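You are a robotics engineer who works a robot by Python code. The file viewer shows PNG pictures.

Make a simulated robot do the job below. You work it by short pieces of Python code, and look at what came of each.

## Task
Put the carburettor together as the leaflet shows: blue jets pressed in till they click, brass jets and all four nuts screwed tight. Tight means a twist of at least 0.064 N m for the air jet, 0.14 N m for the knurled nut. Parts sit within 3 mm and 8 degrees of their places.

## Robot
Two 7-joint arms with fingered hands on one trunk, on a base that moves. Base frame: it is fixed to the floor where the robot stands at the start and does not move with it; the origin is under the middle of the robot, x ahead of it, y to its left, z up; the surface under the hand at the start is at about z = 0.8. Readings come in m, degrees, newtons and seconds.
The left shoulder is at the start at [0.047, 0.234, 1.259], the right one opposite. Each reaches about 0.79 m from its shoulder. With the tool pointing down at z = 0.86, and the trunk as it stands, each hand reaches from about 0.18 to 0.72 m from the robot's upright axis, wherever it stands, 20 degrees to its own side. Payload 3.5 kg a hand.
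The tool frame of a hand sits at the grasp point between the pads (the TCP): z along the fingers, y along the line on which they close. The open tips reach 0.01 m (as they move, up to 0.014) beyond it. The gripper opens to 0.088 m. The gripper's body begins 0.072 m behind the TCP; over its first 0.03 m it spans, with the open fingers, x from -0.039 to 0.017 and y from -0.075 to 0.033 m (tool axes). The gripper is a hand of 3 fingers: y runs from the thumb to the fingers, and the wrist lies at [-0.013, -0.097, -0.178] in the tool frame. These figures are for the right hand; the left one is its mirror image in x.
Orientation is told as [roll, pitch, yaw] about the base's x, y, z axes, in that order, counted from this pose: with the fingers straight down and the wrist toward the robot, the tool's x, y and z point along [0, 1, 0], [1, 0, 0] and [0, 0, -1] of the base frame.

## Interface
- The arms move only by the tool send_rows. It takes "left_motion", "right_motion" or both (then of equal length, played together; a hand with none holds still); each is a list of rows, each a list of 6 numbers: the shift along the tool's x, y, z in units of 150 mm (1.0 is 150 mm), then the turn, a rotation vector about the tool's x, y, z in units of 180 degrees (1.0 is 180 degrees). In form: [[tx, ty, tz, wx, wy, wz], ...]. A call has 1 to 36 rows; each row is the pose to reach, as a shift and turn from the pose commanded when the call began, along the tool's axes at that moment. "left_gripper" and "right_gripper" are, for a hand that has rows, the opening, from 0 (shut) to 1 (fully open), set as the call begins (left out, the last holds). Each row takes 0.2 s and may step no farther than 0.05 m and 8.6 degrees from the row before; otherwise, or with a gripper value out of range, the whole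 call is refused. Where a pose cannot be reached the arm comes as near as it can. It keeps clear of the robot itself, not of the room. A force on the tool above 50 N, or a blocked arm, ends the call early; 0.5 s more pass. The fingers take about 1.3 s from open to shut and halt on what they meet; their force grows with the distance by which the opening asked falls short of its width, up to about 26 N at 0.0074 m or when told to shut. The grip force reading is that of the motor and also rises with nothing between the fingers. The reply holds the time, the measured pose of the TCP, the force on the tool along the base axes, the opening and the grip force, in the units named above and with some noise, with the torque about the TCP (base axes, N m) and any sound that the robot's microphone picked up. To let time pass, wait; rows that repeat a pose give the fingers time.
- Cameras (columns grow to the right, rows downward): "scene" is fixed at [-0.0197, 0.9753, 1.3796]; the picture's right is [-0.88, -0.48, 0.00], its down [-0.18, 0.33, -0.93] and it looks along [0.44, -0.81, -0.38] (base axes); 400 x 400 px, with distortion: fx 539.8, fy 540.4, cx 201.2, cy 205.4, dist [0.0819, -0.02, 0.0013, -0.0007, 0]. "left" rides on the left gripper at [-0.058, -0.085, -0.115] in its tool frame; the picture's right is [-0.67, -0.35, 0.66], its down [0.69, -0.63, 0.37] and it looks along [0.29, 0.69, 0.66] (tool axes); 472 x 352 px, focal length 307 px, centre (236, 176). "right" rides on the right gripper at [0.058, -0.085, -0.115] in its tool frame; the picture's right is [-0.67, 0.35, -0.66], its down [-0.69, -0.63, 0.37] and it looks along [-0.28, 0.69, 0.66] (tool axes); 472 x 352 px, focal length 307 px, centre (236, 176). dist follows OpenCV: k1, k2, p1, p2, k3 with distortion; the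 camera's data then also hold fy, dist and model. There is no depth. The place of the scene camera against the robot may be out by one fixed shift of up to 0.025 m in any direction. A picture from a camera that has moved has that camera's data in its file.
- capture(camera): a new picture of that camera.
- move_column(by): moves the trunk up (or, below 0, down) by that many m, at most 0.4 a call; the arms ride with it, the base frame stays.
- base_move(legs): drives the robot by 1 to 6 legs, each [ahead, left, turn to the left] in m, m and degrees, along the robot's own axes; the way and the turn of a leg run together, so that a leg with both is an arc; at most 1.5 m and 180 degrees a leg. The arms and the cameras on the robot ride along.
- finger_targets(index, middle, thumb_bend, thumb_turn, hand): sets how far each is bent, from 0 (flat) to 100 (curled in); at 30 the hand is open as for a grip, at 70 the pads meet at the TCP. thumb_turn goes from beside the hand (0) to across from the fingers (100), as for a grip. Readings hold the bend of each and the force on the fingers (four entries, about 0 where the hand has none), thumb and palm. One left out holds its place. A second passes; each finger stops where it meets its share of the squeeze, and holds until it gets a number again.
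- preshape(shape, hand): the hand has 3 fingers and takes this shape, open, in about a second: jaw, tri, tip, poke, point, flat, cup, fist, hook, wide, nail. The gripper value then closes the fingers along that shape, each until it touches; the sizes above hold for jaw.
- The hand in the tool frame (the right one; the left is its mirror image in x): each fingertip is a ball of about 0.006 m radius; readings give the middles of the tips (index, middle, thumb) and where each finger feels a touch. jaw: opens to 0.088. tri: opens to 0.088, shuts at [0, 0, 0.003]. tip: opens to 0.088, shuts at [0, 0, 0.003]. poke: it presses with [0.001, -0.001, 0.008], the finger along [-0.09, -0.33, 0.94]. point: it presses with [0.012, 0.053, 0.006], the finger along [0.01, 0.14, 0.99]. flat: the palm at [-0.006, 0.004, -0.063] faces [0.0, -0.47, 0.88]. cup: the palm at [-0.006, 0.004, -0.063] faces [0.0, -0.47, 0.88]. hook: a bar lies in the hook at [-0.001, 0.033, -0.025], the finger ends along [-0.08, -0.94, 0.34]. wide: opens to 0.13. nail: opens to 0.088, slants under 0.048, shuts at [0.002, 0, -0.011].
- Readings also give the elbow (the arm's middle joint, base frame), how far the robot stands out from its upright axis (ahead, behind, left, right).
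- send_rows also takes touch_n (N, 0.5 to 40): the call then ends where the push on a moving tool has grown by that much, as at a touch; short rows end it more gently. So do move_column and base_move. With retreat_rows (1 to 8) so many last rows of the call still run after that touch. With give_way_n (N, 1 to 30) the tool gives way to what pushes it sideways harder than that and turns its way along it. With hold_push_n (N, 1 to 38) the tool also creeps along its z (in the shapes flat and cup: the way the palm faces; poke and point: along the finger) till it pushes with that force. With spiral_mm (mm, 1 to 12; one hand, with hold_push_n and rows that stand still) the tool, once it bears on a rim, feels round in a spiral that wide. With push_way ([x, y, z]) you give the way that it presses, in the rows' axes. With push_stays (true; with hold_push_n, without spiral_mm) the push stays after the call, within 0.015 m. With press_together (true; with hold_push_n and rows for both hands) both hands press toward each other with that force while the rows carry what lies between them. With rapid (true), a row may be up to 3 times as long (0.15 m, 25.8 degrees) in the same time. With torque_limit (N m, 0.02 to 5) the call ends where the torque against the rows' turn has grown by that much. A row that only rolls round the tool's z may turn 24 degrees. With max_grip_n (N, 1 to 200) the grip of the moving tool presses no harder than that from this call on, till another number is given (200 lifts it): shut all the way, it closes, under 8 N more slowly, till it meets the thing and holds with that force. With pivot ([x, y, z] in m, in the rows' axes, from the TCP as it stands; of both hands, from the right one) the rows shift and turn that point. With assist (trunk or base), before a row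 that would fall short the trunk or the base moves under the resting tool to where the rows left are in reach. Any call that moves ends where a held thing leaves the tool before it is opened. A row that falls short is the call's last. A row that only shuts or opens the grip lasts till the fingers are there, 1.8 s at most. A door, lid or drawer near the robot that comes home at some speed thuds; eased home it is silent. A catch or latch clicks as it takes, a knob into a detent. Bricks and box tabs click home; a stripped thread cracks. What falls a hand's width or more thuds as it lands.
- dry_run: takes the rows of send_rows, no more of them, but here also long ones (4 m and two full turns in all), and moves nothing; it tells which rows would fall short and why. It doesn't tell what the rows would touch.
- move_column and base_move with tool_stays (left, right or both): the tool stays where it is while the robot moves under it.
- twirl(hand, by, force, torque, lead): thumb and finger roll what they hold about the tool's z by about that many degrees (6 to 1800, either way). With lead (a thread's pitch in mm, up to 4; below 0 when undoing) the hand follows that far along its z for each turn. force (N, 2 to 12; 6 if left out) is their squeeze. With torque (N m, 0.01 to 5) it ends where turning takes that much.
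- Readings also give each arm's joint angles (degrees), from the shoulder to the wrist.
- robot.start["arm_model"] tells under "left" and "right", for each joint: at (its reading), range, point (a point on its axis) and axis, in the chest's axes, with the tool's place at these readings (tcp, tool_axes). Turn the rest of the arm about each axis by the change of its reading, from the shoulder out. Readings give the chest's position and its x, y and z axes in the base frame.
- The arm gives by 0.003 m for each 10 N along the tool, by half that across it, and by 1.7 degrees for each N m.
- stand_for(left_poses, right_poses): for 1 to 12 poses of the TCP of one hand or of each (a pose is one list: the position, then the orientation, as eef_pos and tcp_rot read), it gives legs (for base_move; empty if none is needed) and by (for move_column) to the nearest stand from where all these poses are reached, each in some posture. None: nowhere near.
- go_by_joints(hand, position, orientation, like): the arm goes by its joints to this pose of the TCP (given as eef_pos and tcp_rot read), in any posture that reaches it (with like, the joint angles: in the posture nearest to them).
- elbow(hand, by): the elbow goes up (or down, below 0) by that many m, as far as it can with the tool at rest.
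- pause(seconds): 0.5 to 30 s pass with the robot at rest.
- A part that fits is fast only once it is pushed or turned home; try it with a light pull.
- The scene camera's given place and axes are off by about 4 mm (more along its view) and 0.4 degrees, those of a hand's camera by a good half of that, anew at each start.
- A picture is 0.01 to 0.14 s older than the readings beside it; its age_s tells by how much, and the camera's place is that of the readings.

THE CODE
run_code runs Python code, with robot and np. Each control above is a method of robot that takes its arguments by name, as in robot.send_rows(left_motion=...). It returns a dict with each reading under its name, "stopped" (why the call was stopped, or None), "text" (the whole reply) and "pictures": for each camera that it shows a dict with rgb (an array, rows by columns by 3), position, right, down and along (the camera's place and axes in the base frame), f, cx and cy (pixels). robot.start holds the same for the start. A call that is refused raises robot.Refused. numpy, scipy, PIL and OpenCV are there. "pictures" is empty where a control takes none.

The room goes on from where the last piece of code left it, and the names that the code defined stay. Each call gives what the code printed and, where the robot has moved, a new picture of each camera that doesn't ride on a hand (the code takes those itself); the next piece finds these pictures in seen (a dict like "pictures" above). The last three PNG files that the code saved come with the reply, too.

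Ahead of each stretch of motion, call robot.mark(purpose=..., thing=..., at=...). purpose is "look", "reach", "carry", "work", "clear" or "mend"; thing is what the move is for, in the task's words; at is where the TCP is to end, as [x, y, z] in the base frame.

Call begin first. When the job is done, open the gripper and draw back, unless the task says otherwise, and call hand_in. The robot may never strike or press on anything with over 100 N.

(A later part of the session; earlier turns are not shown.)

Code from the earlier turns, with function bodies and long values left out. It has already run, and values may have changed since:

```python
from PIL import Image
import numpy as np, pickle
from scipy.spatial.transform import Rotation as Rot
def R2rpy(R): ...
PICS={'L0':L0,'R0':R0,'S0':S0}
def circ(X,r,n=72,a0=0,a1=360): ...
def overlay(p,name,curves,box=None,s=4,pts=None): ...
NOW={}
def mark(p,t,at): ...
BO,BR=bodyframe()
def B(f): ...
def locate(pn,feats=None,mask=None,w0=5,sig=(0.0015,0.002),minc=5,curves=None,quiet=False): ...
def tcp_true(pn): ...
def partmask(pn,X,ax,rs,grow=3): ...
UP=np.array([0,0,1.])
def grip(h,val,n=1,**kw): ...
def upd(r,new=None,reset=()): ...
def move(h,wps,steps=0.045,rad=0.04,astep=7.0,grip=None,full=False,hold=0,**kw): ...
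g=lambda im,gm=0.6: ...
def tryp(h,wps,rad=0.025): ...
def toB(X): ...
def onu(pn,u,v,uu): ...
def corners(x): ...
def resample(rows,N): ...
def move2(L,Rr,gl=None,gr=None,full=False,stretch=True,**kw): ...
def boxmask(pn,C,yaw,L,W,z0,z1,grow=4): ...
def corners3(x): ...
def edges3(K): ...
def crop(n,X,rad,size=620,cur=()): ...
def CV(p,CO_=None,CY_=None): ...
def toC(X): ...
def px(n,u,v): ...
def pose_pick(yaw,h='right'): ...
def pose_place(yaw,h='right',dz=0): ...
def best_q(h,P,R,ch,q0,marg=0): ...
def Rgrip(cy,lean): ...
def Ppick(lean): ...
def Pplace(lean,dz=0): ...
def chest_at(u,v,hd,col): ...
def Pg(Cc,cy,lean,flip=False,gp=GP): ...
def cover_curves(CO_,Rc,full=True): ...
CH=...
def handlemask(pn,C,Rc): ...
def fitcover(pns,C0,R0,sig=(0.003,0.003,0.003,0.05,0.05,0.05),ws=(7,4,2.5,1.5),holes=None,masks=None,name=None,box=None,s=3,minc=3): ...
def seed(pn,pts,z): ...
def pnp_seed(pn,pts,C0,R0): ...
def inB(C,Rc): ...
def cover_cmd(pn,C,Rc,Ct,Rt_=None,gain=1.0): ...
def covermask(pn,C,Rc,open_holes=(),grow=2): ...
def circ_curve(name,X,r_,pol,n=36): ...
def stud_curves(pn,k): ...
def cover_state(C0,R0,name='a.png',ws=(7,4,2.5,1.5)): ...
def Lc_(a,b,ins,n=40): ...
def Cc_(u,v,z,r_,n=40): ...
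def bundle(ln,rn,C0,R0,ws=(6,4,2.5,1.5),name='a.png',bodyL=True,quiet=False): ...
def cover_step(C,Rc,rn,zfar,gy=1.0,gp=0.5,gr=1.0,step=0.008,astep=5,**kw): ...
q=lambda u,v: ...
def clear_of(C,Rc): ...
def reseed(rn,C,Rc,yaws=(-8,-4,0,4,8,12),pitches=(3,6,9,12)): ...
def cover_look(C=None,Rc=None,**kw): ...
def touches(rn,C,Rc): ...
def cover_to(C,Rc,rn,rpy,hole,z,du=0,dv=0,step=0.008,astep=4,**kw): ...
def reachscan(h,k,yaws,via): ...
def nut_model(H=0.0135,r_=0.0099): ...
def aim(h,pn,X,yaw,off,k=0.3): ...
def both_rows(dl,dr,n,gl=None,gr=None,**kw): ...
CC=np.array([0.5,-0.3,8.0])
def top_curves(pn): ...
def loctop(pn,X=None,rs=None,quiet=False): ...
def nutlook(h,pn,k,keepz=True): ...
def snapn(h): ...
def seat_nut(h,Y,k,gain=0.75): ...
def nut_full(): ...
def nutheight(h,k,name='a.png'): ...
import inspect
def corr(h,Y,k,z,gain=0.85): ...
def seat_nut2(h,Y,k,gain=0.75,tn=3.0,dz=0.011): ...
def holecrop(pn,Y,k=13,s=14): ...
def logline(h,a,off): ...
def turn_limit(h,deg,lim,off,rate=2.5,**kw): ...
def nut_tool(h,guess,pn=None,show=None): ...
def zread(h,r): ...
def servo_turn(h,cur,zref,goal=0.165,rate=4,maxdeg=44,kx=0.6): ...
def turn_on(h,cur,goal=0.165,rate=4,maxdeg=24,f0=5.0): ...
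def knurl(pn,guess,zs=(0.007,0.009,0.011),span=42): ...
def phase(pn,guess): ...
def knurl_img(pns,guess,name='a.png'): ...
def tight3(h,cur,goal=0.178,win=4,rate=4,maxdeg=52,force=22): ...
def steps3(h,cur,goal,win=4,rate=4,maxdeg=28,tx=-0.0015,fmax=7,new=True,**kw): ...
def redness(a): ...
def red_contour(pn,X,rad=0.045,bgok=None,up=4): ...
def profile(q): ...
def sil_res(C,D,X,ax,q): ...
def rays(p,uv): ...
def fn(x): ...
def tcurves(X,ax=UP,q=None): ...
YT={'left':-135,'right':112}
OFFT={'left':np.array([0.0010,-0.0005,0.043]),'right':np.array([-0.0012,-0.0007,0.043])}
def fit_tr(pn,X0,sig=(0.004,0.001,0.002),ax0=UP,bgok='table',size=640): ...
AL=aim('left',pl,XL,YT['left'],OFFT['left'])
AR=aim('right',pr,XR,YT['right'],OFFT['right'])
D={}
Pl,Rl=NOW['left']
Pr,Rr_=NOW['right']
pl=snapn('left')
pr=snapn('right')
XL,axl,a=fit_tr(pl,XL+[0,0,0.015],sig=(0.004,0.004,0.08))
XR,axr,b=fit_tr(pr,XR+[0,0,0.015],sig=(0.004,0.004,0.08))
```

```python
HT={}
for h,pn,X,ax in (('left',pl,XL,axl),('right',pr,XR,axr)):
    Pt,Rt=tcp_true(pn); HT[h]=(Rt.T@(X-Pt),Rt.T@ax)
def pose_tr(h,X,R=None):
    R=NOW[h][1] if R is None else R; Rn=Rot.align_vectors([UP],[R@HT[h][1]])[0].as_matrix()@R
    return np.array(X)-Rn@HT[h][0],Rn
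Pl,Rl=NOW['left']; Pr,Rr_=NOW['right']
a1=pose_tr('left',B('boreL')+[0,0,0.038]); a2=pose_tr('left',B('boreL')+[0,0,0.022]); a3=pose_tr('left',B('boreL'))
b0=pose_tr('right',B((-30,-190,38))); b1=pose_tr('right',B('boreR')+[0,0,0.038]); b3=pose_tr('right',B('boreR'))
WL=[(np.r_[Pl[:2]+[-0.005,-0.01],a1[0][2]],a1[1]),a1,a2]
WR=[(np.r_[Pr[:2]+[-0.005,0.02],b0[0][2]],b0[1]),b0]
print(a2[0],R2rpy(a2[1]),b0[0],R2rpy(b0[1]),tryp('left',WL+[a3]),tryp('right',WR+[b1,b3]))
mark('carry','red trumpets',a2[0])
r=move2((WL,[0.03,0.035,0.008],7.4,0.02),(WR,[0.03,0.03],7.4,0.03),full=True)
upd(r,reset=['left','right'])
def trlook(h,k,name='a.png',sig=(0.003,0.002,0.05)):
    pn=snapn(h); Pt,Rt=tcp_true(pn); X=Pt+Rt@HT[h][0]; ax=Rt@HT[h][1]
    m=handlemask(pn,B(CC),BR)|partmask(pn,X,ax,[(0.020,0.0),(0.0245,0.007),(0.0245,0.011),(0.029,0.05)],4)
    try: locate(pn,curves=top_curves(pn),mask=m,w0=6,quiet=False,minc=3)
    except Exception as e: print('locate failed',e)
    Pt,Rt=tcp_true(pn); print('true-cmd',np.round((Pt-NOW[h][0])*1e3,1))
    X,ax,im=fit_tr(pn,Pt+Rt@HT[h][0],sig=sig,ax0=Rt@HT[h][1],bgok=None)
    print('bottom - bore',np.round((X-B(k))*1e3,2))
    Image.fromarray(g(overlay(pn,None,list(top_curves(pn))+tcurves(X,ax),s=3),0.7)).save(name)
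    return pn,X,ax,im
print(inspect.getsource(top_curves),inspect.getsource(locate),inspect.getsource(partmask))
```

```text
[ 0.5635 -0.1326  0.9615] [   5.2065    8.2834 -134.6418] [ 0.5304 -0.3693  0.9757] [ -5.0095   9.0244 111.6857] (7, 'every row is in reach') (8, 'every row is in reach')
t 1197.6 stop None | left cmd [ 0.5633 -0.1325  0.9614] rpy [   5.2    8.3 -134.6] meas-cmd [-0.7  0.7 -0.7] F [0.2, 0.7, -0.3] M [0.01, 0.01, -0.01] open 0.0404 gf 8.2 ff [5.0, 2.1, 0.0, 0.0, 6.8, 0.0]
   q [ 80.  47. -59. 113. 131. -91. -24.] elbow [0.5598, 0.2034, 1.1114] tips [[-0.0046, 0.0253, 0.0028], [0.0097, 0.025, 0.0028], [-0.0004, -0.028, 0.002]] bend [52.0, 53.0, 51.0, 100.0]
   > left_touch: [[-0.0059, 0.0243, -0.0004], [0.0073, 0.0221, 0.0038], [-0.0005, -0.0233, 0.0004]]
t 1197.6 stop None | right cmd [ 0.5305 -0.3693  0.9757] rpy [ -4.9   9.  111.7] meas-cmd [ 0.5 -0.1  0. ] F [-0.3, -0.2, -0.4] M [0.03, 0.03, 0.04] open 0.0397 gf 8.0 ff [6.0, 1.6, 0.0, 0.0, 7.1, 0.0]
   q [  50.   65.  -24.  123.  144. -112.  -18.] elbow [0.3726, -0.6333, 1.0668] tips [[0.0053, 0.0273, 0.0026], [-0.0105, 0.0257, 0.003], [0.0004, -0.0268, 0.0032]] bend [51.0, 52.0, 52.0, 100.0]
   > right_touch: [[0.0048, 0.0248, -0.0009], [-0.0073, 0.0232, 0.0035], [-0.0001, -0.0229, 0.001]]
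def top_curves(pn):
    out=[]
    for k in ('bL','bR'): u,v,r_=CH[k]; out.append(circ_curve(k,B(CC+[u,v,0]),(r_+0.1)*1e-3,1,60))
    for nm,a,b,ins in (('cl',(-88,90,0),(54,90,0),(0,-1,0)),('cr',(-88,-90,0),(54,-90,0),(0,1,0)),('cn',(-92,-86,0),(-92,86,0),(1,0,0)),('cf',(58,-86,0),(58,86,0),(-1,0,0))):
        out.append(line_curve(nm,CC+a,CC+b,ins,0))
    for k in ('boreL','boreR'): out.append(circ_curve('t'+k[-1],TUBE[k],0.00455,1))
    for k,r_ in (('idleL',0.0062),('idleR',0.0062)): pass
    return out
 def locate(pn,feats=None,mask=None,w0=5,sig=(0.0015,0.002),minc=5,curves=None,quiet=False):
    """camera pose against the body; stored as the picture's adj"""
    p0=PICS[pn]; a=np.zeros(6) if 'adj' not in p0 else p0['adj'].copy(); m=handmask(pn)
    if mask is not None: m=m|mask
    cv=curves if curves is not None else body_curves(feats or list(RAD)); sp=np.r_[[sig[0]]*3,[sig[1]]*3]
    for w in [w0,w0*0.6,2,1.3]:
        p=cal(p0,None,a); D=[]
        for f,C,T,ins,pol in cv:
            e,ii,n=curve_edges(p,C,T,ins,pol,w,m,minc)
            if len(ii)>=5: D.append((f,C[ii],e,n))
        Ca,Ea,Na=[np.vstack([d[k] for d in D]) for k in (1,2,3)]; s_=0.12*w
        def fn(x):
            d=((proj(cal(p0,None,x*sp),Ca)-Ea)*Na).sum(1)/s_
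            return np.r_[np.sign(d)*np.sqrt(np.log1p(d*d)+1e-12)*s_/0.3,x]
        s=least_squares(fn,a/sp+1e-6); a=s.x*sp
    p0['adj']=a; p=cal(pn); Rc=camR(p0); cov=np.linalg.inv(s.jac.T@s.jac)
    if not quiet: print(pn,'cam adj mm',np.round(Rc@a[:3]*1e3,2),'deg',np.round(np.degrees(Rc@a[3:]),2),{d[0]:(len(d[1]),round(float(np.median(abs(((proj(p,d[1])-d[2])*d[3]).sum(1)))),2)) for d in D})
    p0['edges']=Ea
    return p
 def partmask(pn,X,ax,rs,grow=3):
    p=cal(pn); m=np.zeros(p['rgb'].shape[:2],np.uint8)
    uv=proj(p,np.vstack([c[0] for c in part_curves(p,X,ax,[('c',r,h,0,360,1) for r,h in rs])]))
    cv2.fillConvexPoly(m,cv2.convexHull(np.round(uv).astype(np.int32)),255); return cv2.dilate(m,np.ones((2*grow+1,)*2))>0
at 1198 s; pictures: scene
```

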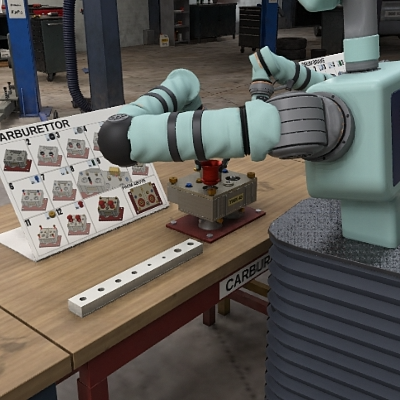

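```python
print(CH,CC)
def holeX(k): u,v,r_=CH[k]; return B(CC+[u,v,0])-[0,0,0.008]
def trlook(h,k,name='a.png',sig=(0.003,0.002,0.05)):
    pn=snapn(h); Pt,Rt=tcp_true(pn); X=Pt+Rt@HT[h][0]; ax=Rt@HT[h][1]
    m=handlemask(pn,B(CC),BR)|partmask(pn,X,ax,[(0.020,0.0),(0.0245,0.007),(0.0245,0.011),(0.029,0.05)],4)
    if PLACED: m=m|partmask(pn,PLACED[0],UP,[(0.0245,0.007),(0.0245,0.011),(0.029,0.05)],4)
    try: locate(pn,curves=top_curves(pn),mask=m,w0=6,quiet=False,minc=3)
    except Exception as e: print('locate failed',e)
    Pt,Rt=tcp_true(pn); print('true-cmd',np.round((Pt-NOW[h][0])*1e3,1))
    X,ax,im=fit_tr(pn,Pt+Rt@HT[h][0],sig=sig,ax0=Rt@HT[h][1],bgok=None)
    print('bottom - hole',np.round((X-holeX(k))*1e3,2))
    Image.fromarray(g(overlay(pn,None,[c[1] for c in top_curves(pn)]+tcurves(X,ax),s=3),0.7)).save(name)
    return pn,X,ax,im
PLACED=[]
pn,X,ax,im=trlook('left','bL'); Image.fromarray(im).save('b.png')
```

```text
{'bL': (-47, 45, 19.3), 'bR': (-47, -45, 19.3), 'wL': (0, 31, 9.7), 'wR': (0, -31, 9.7), 'iL': (0, 71, 9.7), 'iR': (0, -71, 9.7), 'sFL': (46, 78, 3.7), 'sFR': (46, -78, 3.7), 'sNL': (-80, 78, 3.7), 'sNR': (-80, -78, 3.7)} [ 0.5 -0.3  8. ]
Ln174 cam adj mm [-0.18 -0.45  1.06] deg [-0.01  0.03  0.06] {'bL': (11, 0.18), 'cl': (21, 0.14), 'cn': (33, 0.06), 'cf': (10, 0.35)}
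true-cmd [-0.2 -0.2  1.1]
Ln174 trumpet [ 0.5612 -0.1331  0.9221] tilt [ 0.  -0.5] sd [0.07 0.18 0.39] [0.31 0.17] n 170 inl 108 in tool [-3.6  7.2 38.9]
bottom - hole [-1.46  1.57 22.73]
at 1198 s; pictures: a.png, b.png
```

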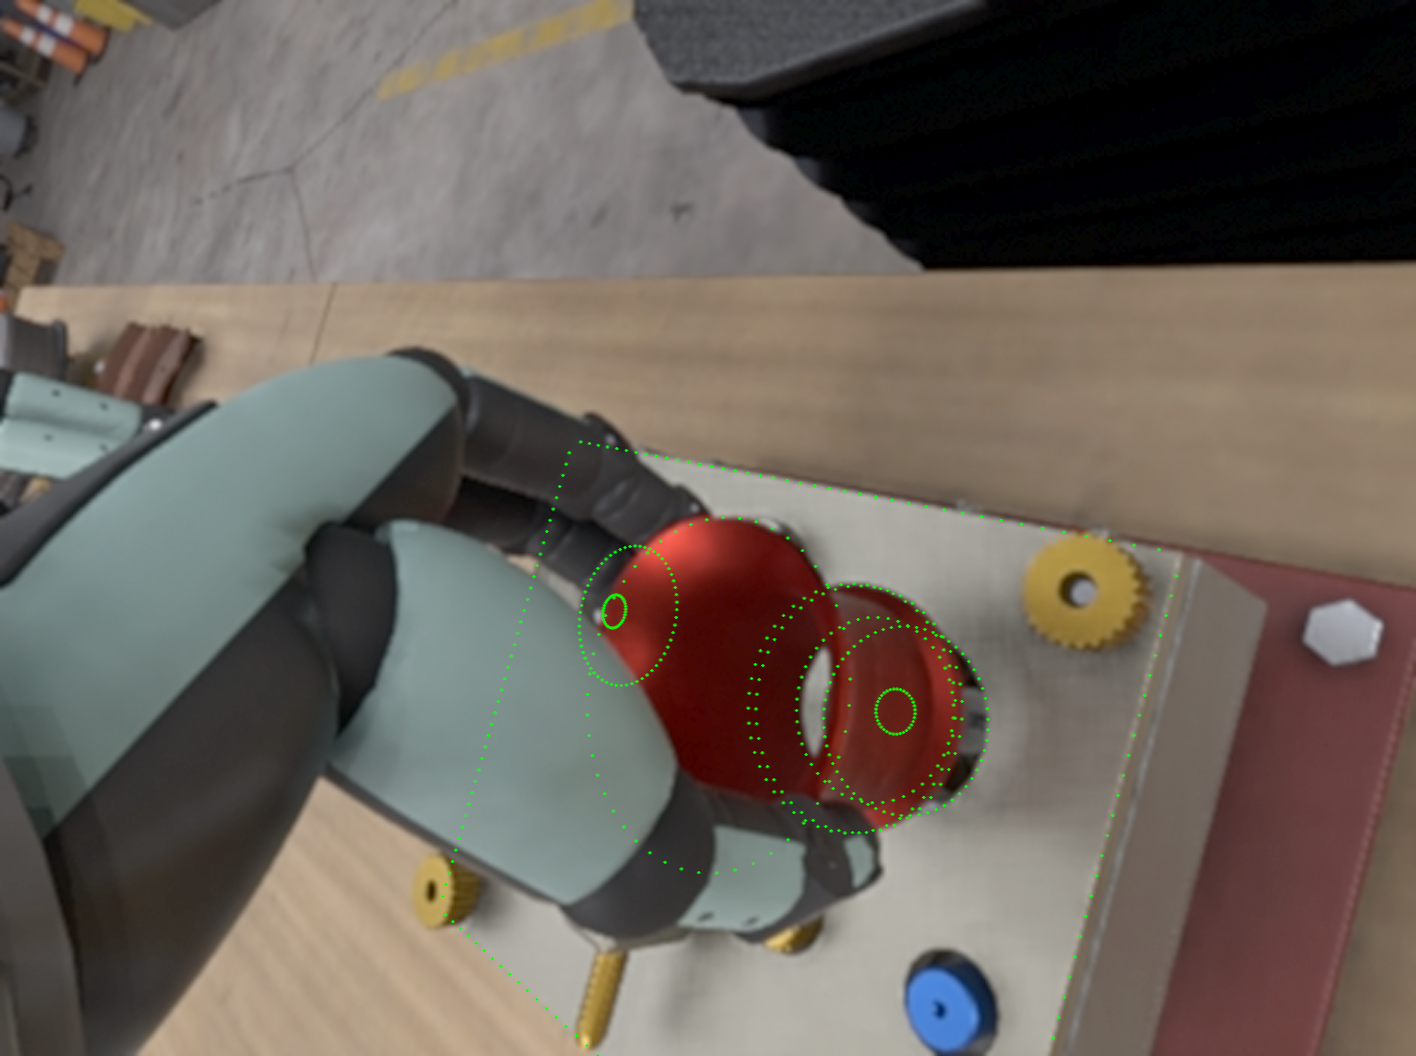

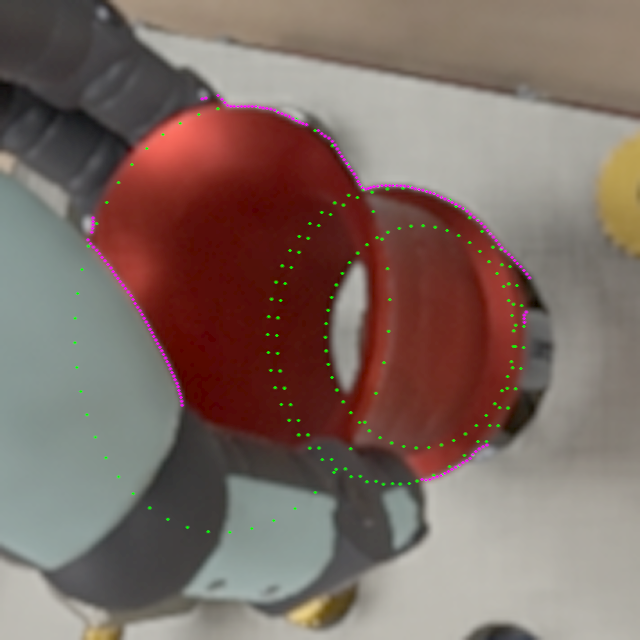

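```python
P,R=NOW['left']; d=X-holeX('bL'); Pn=P-0.8*d*[1,1,0]+[0,0,0.0115-d[2]]
mark('carry','red trumpet',Pn)
r=move('left',[(Pn,R)],0.004)
pn,X,ax,im=trlook('left','bL'); Image.fromarray(im).save('b.png')
```

```text
t 1198.8 stop None | left cmd [ 0.5638 -0.1333  0.9494] rpy [   5.3    8.2 -134.6] meas-cmd [ 0.2 -0.9 -0.1] F [1.2, -0.2, -0.6] M [0.01, 0.01, -0.04] open 0.0404 gf 7.7 ff [5.0, 2.2, 0.1, 0.0, 6.8, 0.1]
   > left_touch: [[-0.0049, 0.0244, -0.0001], [0.0066, 0.022, 0.0032], [0.0001, -0.0238, 0.0004]]
Ln175 cam adj mm [-0.57 -2.15 -3.83] deg [0.06 0.08 0.1 ] {'cl': (20, 0.22), 'cn': (31, 0.09), 'cf': (12, 0.19)}
true-cmd [-0.8 -2.4 -3.8]
Ln175 trumpet [ 0.5619 -0.1365  0.9063] tilt [ 0.1 -0.5] sd [0.07 0.18 0.39] [0.32 0.17] n 158 inl 96 in tool [-3.7  7.  38.4]
bottom - hole [-0.77 -1.87  6.98]
at 1199 s; pictures: scene, a.png, b.png
```

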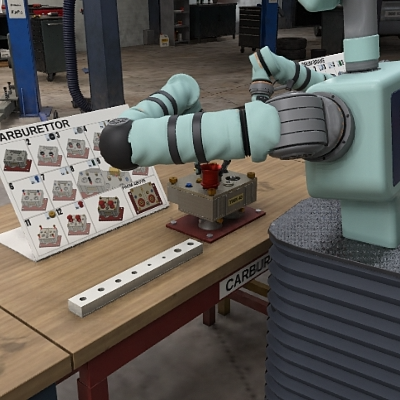

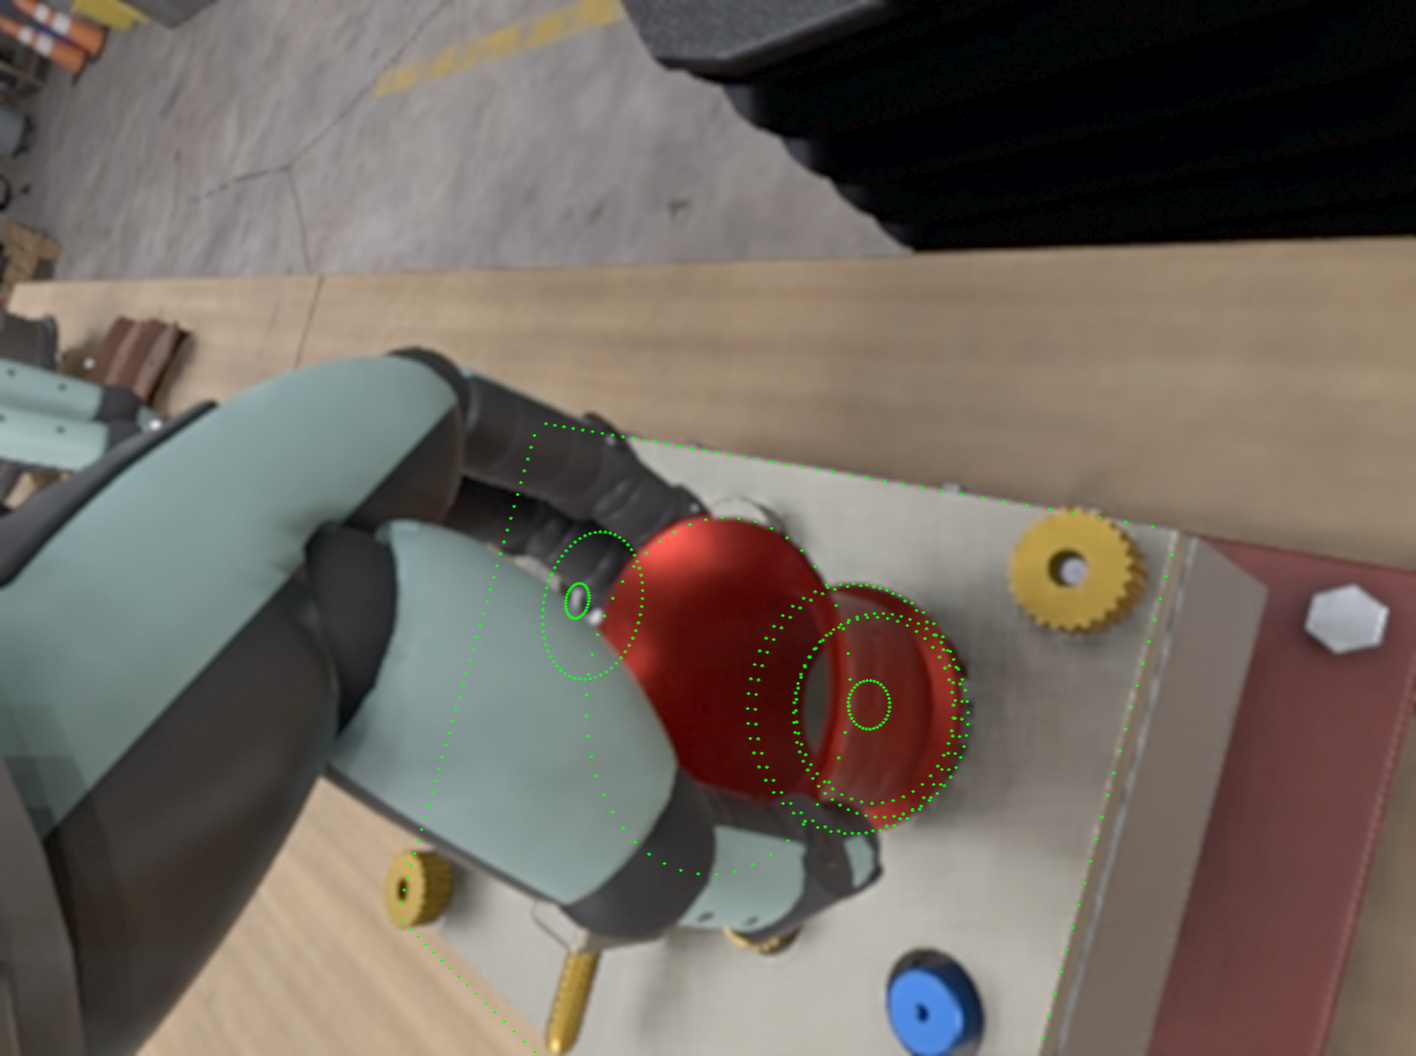

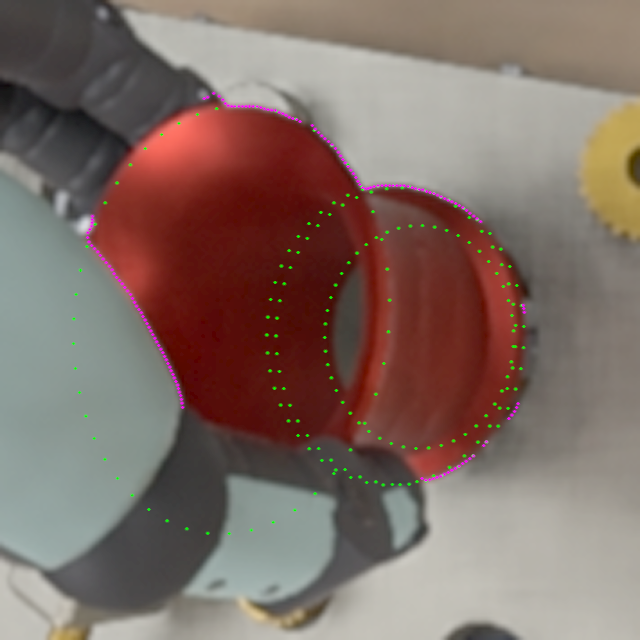

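```python
def cover_curves(pn,drop=('cf',)):
    cv=[c for c in top_curves(pn) if c[0] not in drop]
    for k in ('studNL','studNR','studFL','studFR'): cv.append(circ_curve(k,B(k)+[0,0,0.0212],0.0032,1))
    return cv
def trlook(h,k,name='a.png',sig=(0.003,0.002,0.05),pn=None,drop=('cf',),ls=(0.0012,0.002)):
    pn=pn or snapn(h); PICS[pn].pop('adj',None); Pt,Rt=tcp_true(pn); X=Pt+Rt@HT[h][0]; ax=Rt@HT[h][1]
    m=handlemask(pn,B(CC),BR)|partmask(pn,X,ax,[(0.020,0.0),(0.0245,0.007),(0.0245,0.011),(0.029,0.05)],3)
    if PLACED: m=m|partmask(pn,PLACED[0],UP,[(0.0245,0.007),(0.0245,0.011),(0.029,0.05)],4)
    cv=cover_curves(pn,drop)
    try: locate(pn,curves=cv,mask=m,w0=4,quiet=False,minc=3,sig=ls)
    except Exception as e: print('locate failed',e)
    Pt,Rt=tcp_true(pn); print('true-cmd',np.round((Pt-NOW[h][0])*1e3,1))
    X,ax,im=fit_tr(pn,Pt+Rt@HT[h][0],sig=sig,ax0=Rt@HT[h][1],bgok=None)
    print('bottom - hole',np.round((X-holeX(k))*1e3,2))
    Image.fromarray(g(overlay(pn,None,[c[1] for c in cv]+tcurves(X,ax),box=(170,120,472,352),s=4.5,pts=PICS[pn].get('edges')),0.7)).save(name)
    return pn,X,ax,im
_=trlook('left','bL',pn='Ln174',name='b.png')
pn,X,ax,im=trlook('left','bL',pn='Ln175')
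```

```text
Ln174 cam adj mm [-0.11 -0.66  0.71] deg [0.   0.07 0.05] {'bL': (13, 0.14), 'cl': (23, 0.2), 'cn': (33, 0.06), 'studNL': (24, 0.59), 'studFR': (36, 0.04)}
true-cmd [-1.5  1.2 12. ]
Ln174 trumpet [ 0.5612 -0.1333  0.9217] tilt [ 0.1 -0.5] sd [0.07 0.18 0.39] [0.31 0.17] n 170 inl 108 in tool [-3.6  7.2 38.9]
bottom - hole [-1.52  1.4  22.35]
Ln175 cam adj mm [ 0.6  -0.72  1.17] deg [0.02 0.09 0.1 ] {'cl': (22, 0.19), 'cn': (32, 0.11), 'studNL': (26, 0.6), 'studFR': (36, 0.04)}
true-cmd [ 0.3 -1.1  1.2]
Ln175 trumpet [ 0.5631 -0.1352  0.9114] tilt [ 0.1 -0.5] sd [0.07 0.18 0.39] [0.32 0.17] n 158 inl 96 in tool [-3.7  7.  38.4]
bottom - hole [ 0.36 -0.56 12.05]
at 1199 s; pictures: b.png, a.png
```

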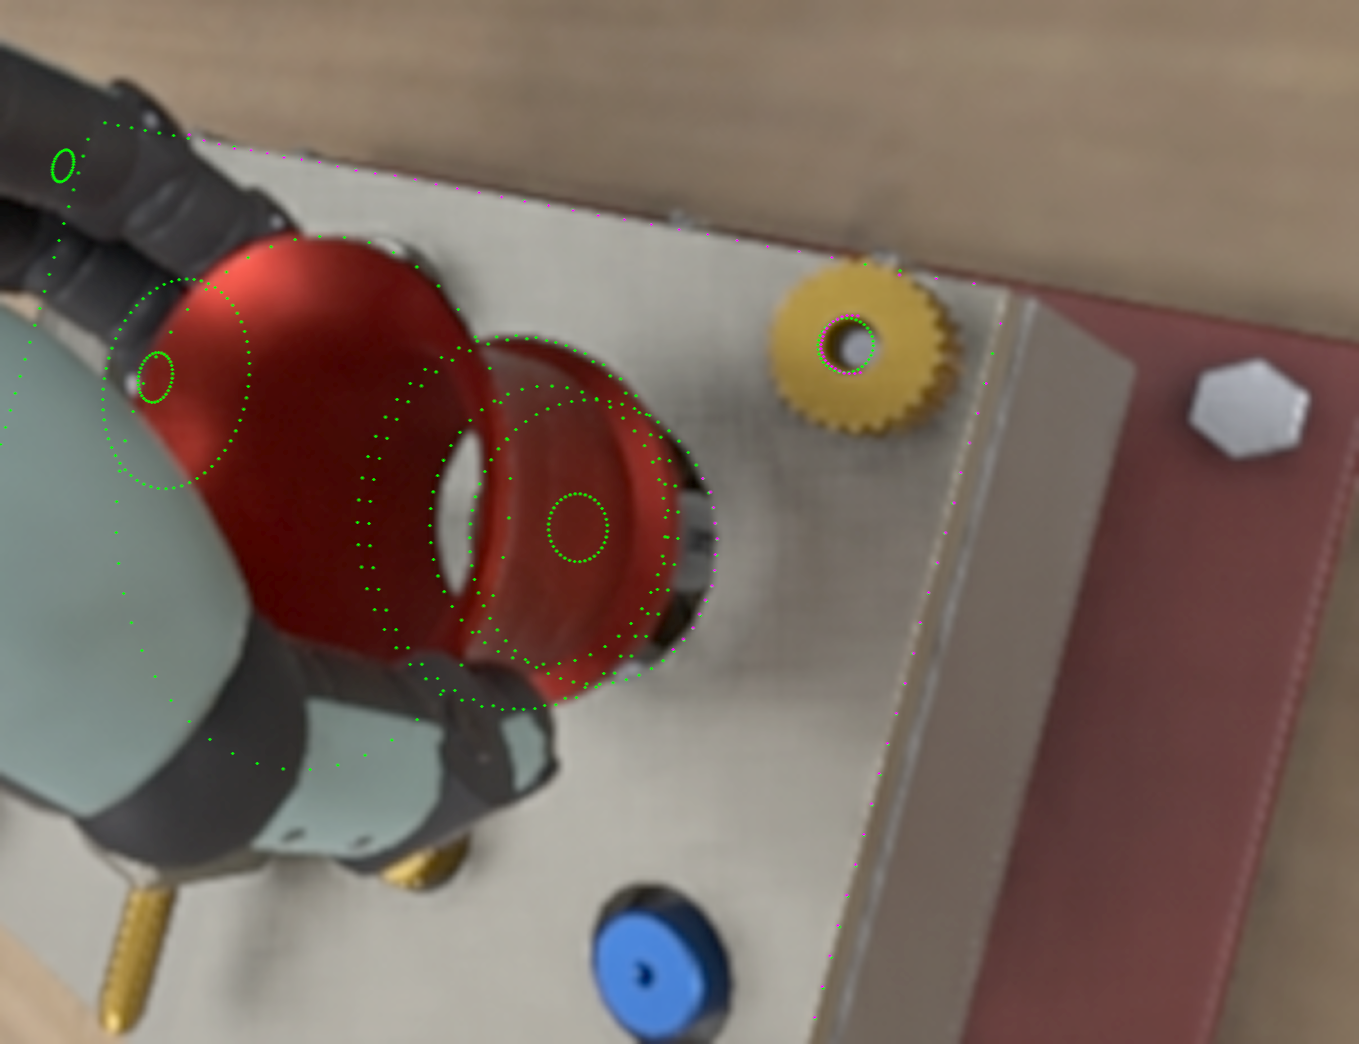

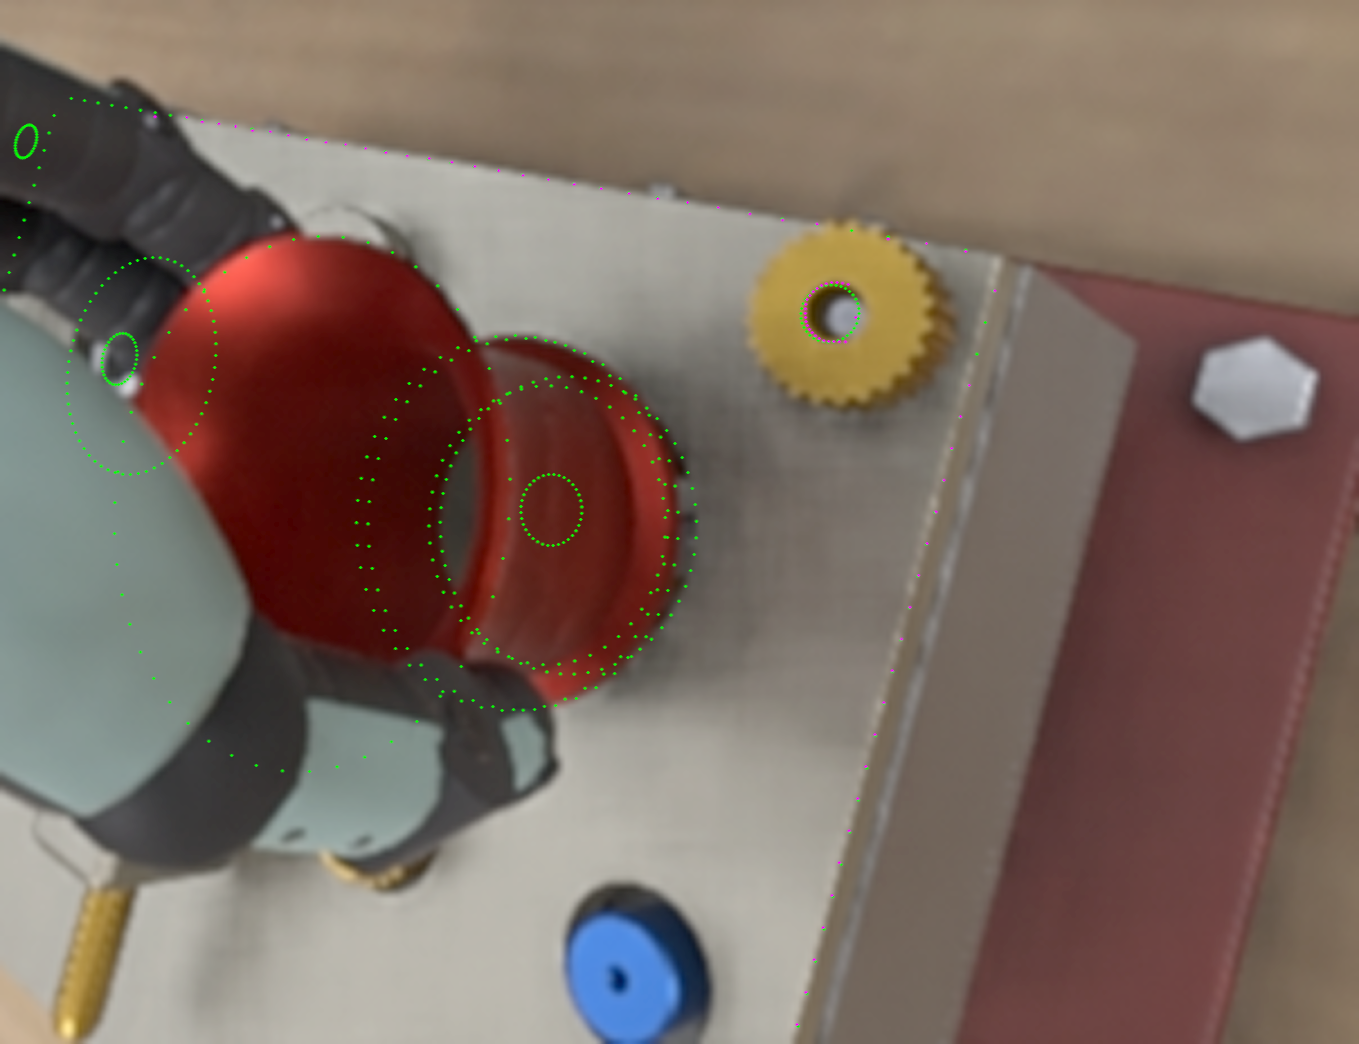

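```python
P,R=NOW['left']; d=X-holeX('bL'); Pn=P-0.6*d*[1,1,0]
mark('carry','red trumpet',Pn+[0,0,-0.012])
r=move('left',[(Pn+[0,0,-0.002],R),(Pn+[0,0,-0.015],R)],0.0025,rad=0.0005,touch_n=3.5,full=True)
pn,X,ax,im=trlook('left','bL')
```

```text
t 1200.7 stop stopped in row 7 (left hand): the force on the tool changed by as much as was asked; the commanded pose now lies on the row's line, as far along as the tool got | left cmd [ 0.5635 -0.1335  0.9402] rpy [   5.3    8.1 -134.6] meas-cmd [0. 0. 0.] F [0.5, 0.4, 0.2] M [-0.02, 0.04, 0.04] open 0.0373 gf 8.0 ff [5.4, 2.4, 0.0, 0.1, 7.1, 0.0]
   q [ 78.  46. -60. 113. 128. -90. -26.] elbow [0.5552, 0.1996, 1.0945] tips [[-0.0044, 0.0246, 0.0038], [0.0103, 0.0236, 0.0032], [-0.0015, -0.0259, 0.0018]] bend [53.0, 55.0, 51.0, 100.0]
   > left_touch: [[-0.0043, 0.0227, 0.0003], [0.0082, 0.0206, 0.003], [-0.0014, -0.0243, -0.0024]]
   > stopped in row 7 (left hand): the force on the tool changed by as much as was asked; the commanded pose now lies on the row's line, as far along as the tool got
Ln176 cam adj mm [ 0.06 -0.53  0.17] deg [0.06 0.1  0.08] {'cl': (22, 0.14), 'cn': (31, 0.13), 'studNL': (24, 0.55), 'studFR': (36, 0.07)}
true-cmd [ 0.3 -0.6  0.2]
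Ln176 trumpet [ 0.5636 -0.134   0.9022] tilt [-1.3 -2. ] sd [0.08 0.18 0.43] [0.34 0.19] n 150 inl 97 in tool [-3.7  5.4 37.6]
bottom - hole [0.88 0.67 2.86]
at 1201 s; pictures: scene, a.png
```

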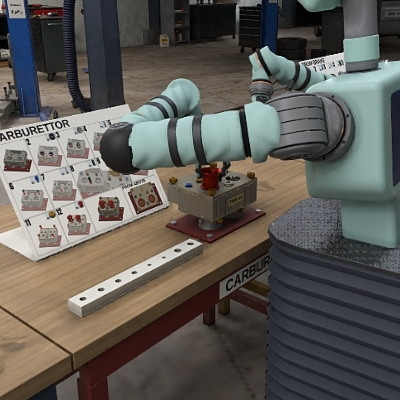

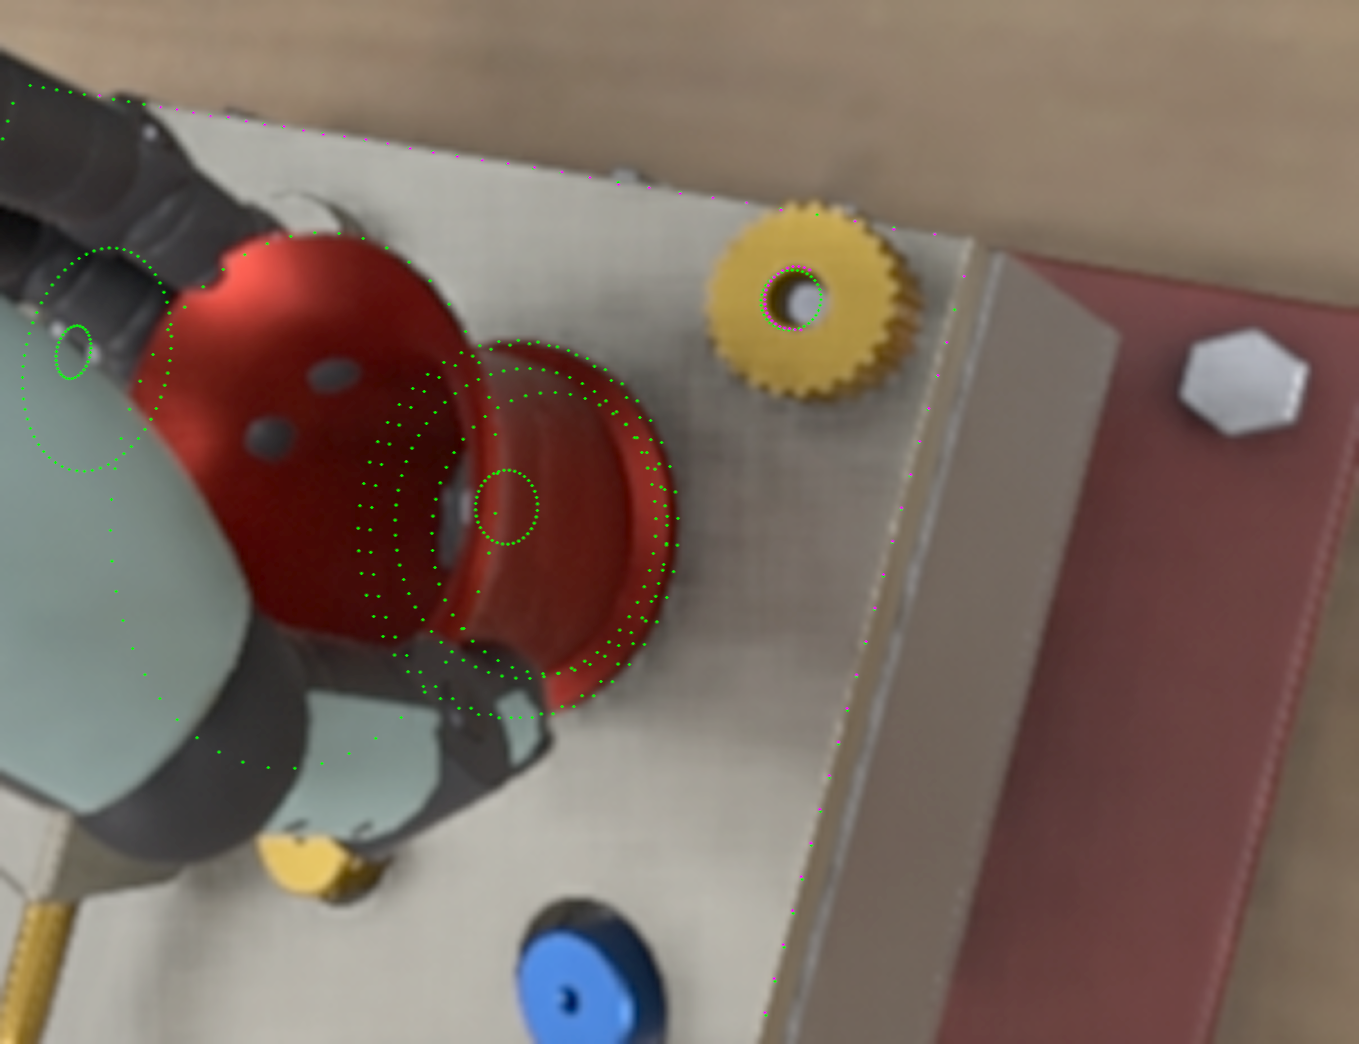

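```python
P,R=NOW['left']; mark('work','red trumpet',P+[0,0,-0.003])
r=move('left',[(P+[0,0.0004,-0.005],R)],0.0015,touch_n=6,full=True)
Pt,Rt=tcp_true(pn); HT['left']=(Rt.T@(X-Pt),Rt.T@ax)
pn,X,ax,im=trlook('left','bL')
```

```text
t 1202.0 stop None | left cmd [ 0.5635 -0.1331  0.9352] rpy [   5.3    8.1 -134.6] meas-cmd [ 1.  -0.4  1.8] F [-0.6, -1.0, 4.5] M [-0.11, 0.07, 0.01] open 0.0373 gf 8.0 ff [5.8, 2.7, 0.0, 0.0, 6.9, 0.0]
   q [ 77.  46. -60. 112. 128. -90. -26.] elbow [0.5554, 0.1989, 1.0935] tips [[-0.0044, 0.0246, 0.0038], [0.0103, 0.0236, 0.0032], [0.0, -0.0251, 0.0015]] bend [54.0, 55.0, 51.0, 100.0]
   > left_touch: [[-0.0036, 0.0217, 0.0032], [0.0079, 0.0203, 0.0045], [-0.0002, -0.0252, -0.0031]]
Ln177 cam adj mm [-0.48 -0.11 -0.06] deg [ 0.09  0.12 -0.03] {'cl': (20, 0.27), 'cn': (32, 0.17), 'studNL': (26, 0.46), 'studFR': (36, 0.05)}
true-cmd [ 0.6 -0.1  2.9]
Ln177 trumpet [ 0.5637 -0.1339  0.9016] tilt [-1.2 -1.2] sd [0.08 0.18 0.41] [0.32 0.19] n 153 inl 97 in tool [-3.1  5.7 35.9]
bottom - hole [0.98 0.8  2.26]
at 1202 s; pictures: scene, a.png
```

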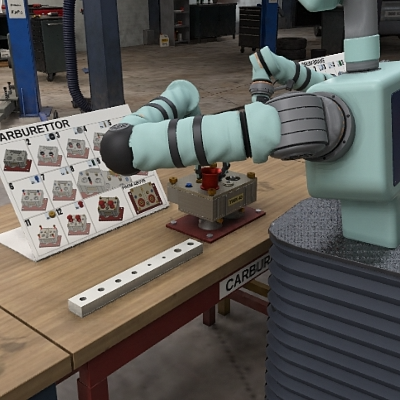

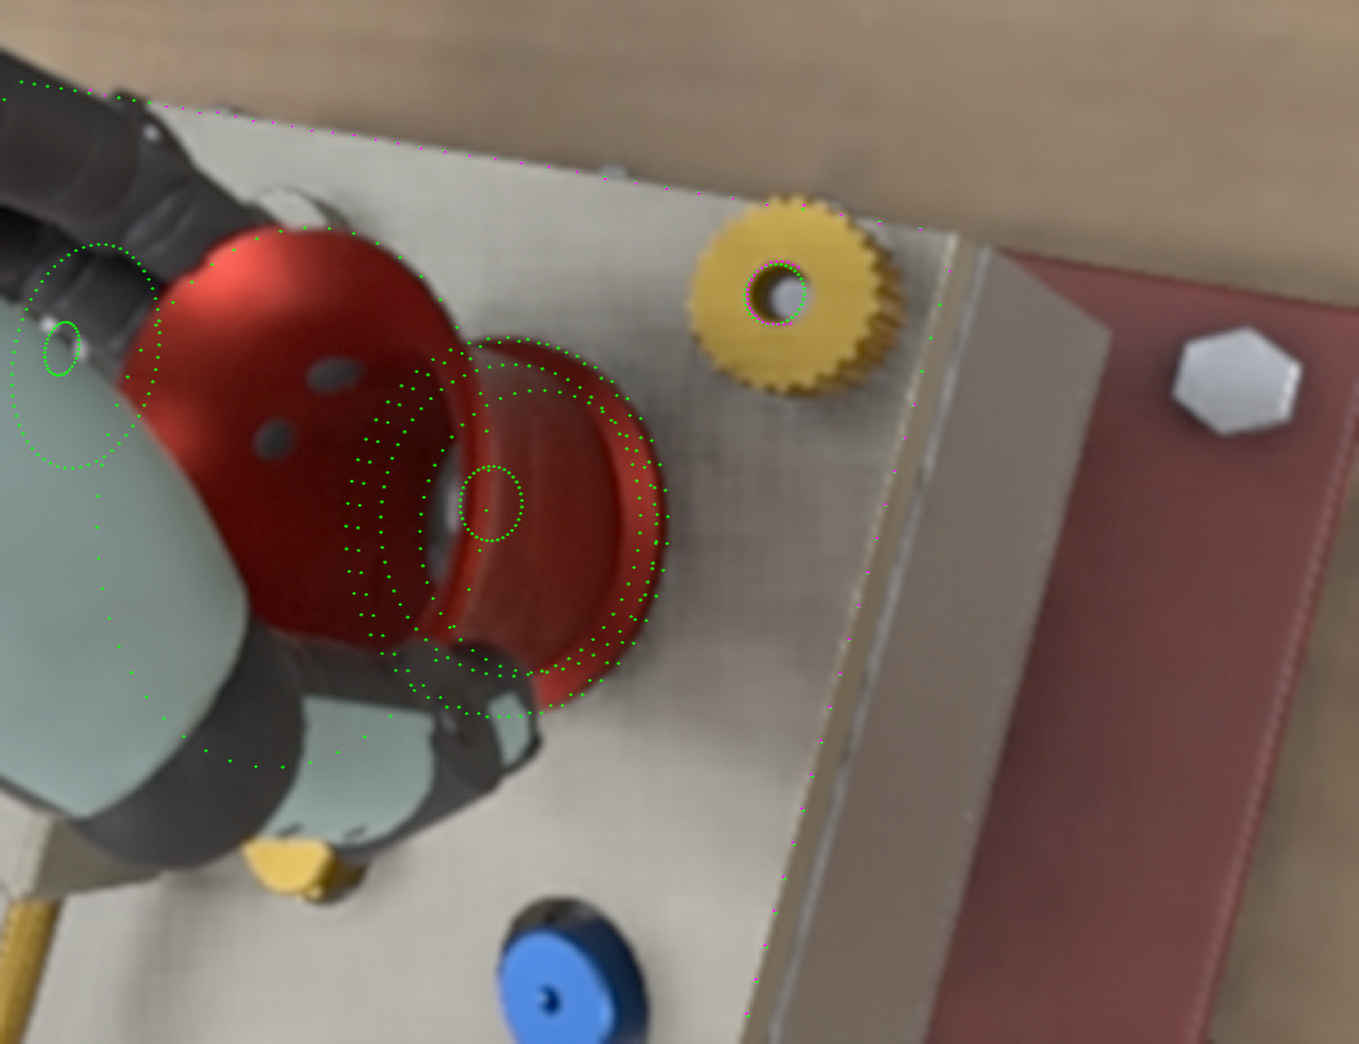

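```python
ims=[]
for k in ('Ln175','Ln177','Ln98','Rn99'):
    try: ims.append(g(crop(k,B((-67.5,-0.3,16)),0.025,450,[circ(B((-67.5,-0.3,z)),0.008,24) for z in (8,18)]),0.7))
    except Exception as e: print(k,e)
Image.fromarray(np.hstack(ims)).save('a.png')
Pt,Rt=tcp_true('Ln177')
for op in (0.030,0.0385):
    for x in (-0.005,0.0095): print(op,np.round(toB(Pt+Rt@[x,op,0.003]),1))
    print('thumb',np.round(toB(Pt+Rt@[0,-op,0.002]),1))
```

```text
Ln175 (204, 148) 6.25
Ln177 (189, 143) 5.921
Ln98 OpenCV(4.12.0) /io/opencv/modules/imgproc/src/resize.cpp:4208: error: (-215:Assertion failed) !ssize.empty() in function 'resize'

Rn99 (258, 234) 6.25
0.03 [-65.2  24.3  31.2]
0.03 [-53.1  16.4  32.5]
thumb [-29.2  71.6  40.9]
0.0385 [-69.7  17.2  30.1]
0.0385 [-57.6   9.3  31.4]
thumb [-24.7  78.7  42. ]
at 1202 s; pictures: a.png
```

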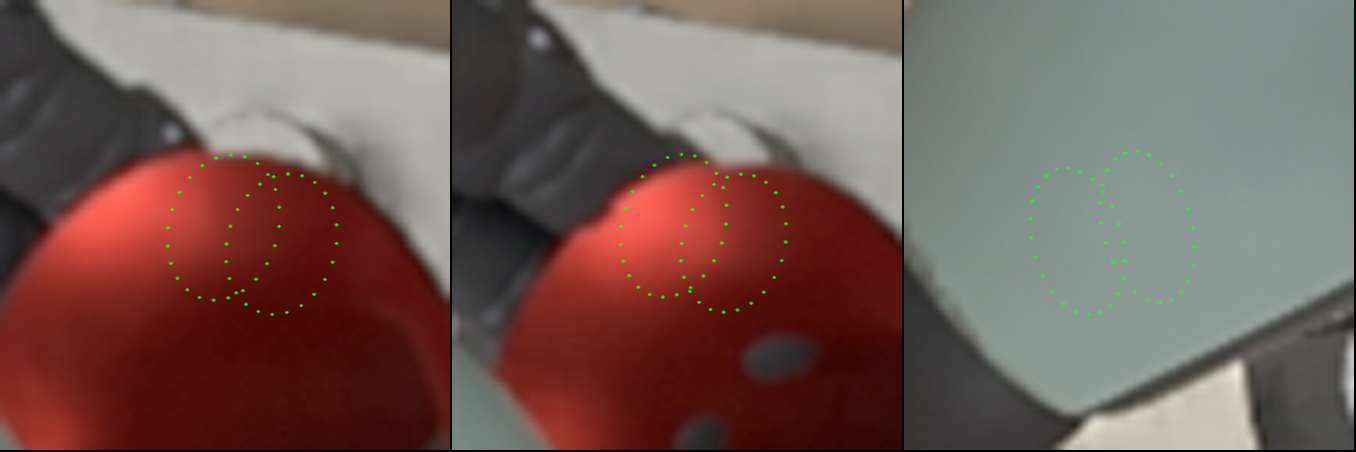

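```python
P,R=NOW['left']; mark('clear','red trumpet',P+[0,0,0.03])
r=grip('left',0.82,2); upd(r,reset=['left'])
Pt,Rt=tcp_true(pn); HT['left']=(Rt.T@(X-Pt),Rt.T@UP)
pn,X,ax,im=trlook('left','bL')
```

```text
t 1204.5 stop None | left cmd [ 0.5635 -0.1331  0.9352] rpy [   5.3    8.1 -134.6] meas-cmd [ 1.1 -0.3  1.6] F [-0.9, -0.7, -0.5] M [-0.01, -0.02, 0.02] open 0.0705 gf 0.1 ff [0.1, 0.0, 0.0, 0.0, 0.1, 0.1]
   q [ 77.  46. -60. 112. 128. -90. -26.] elbow [0.5563, 0.2014, 1.0931] tips [[-0.005, 0.0428, 0.0032], [0.0092, 0.0408, 0.0033], [0.0003, -0.0424, 0.0019]] bend [37.0, 38.0, 38.0, 99.0]
   > left_mean force: [-0.15, -0.06, 0.39]
Ln178 cam adj mm [ 0.22 -0.73  0.58] deg [0.06 0.1  0.08] {'cl': (20, 0.09), 'cn': (31, 0.11), 'studNL': (22, 0.46), 'studFR': (36, 0.07)}
true-cmd [ 0.1 -0.   1.3]
Ln178 trumpet [ 0.5633 -0.1342  0.9017] tilt [ 0.1 -0.1] sd [0.05 0.14 0.25] [0.16 0.1 ] n 206 inl 145 in tool [-3.5  6.3 35.6]
bottom - hole [0.6  0.44 2.36]
at 1205 s; pictures: scene, a.png
```

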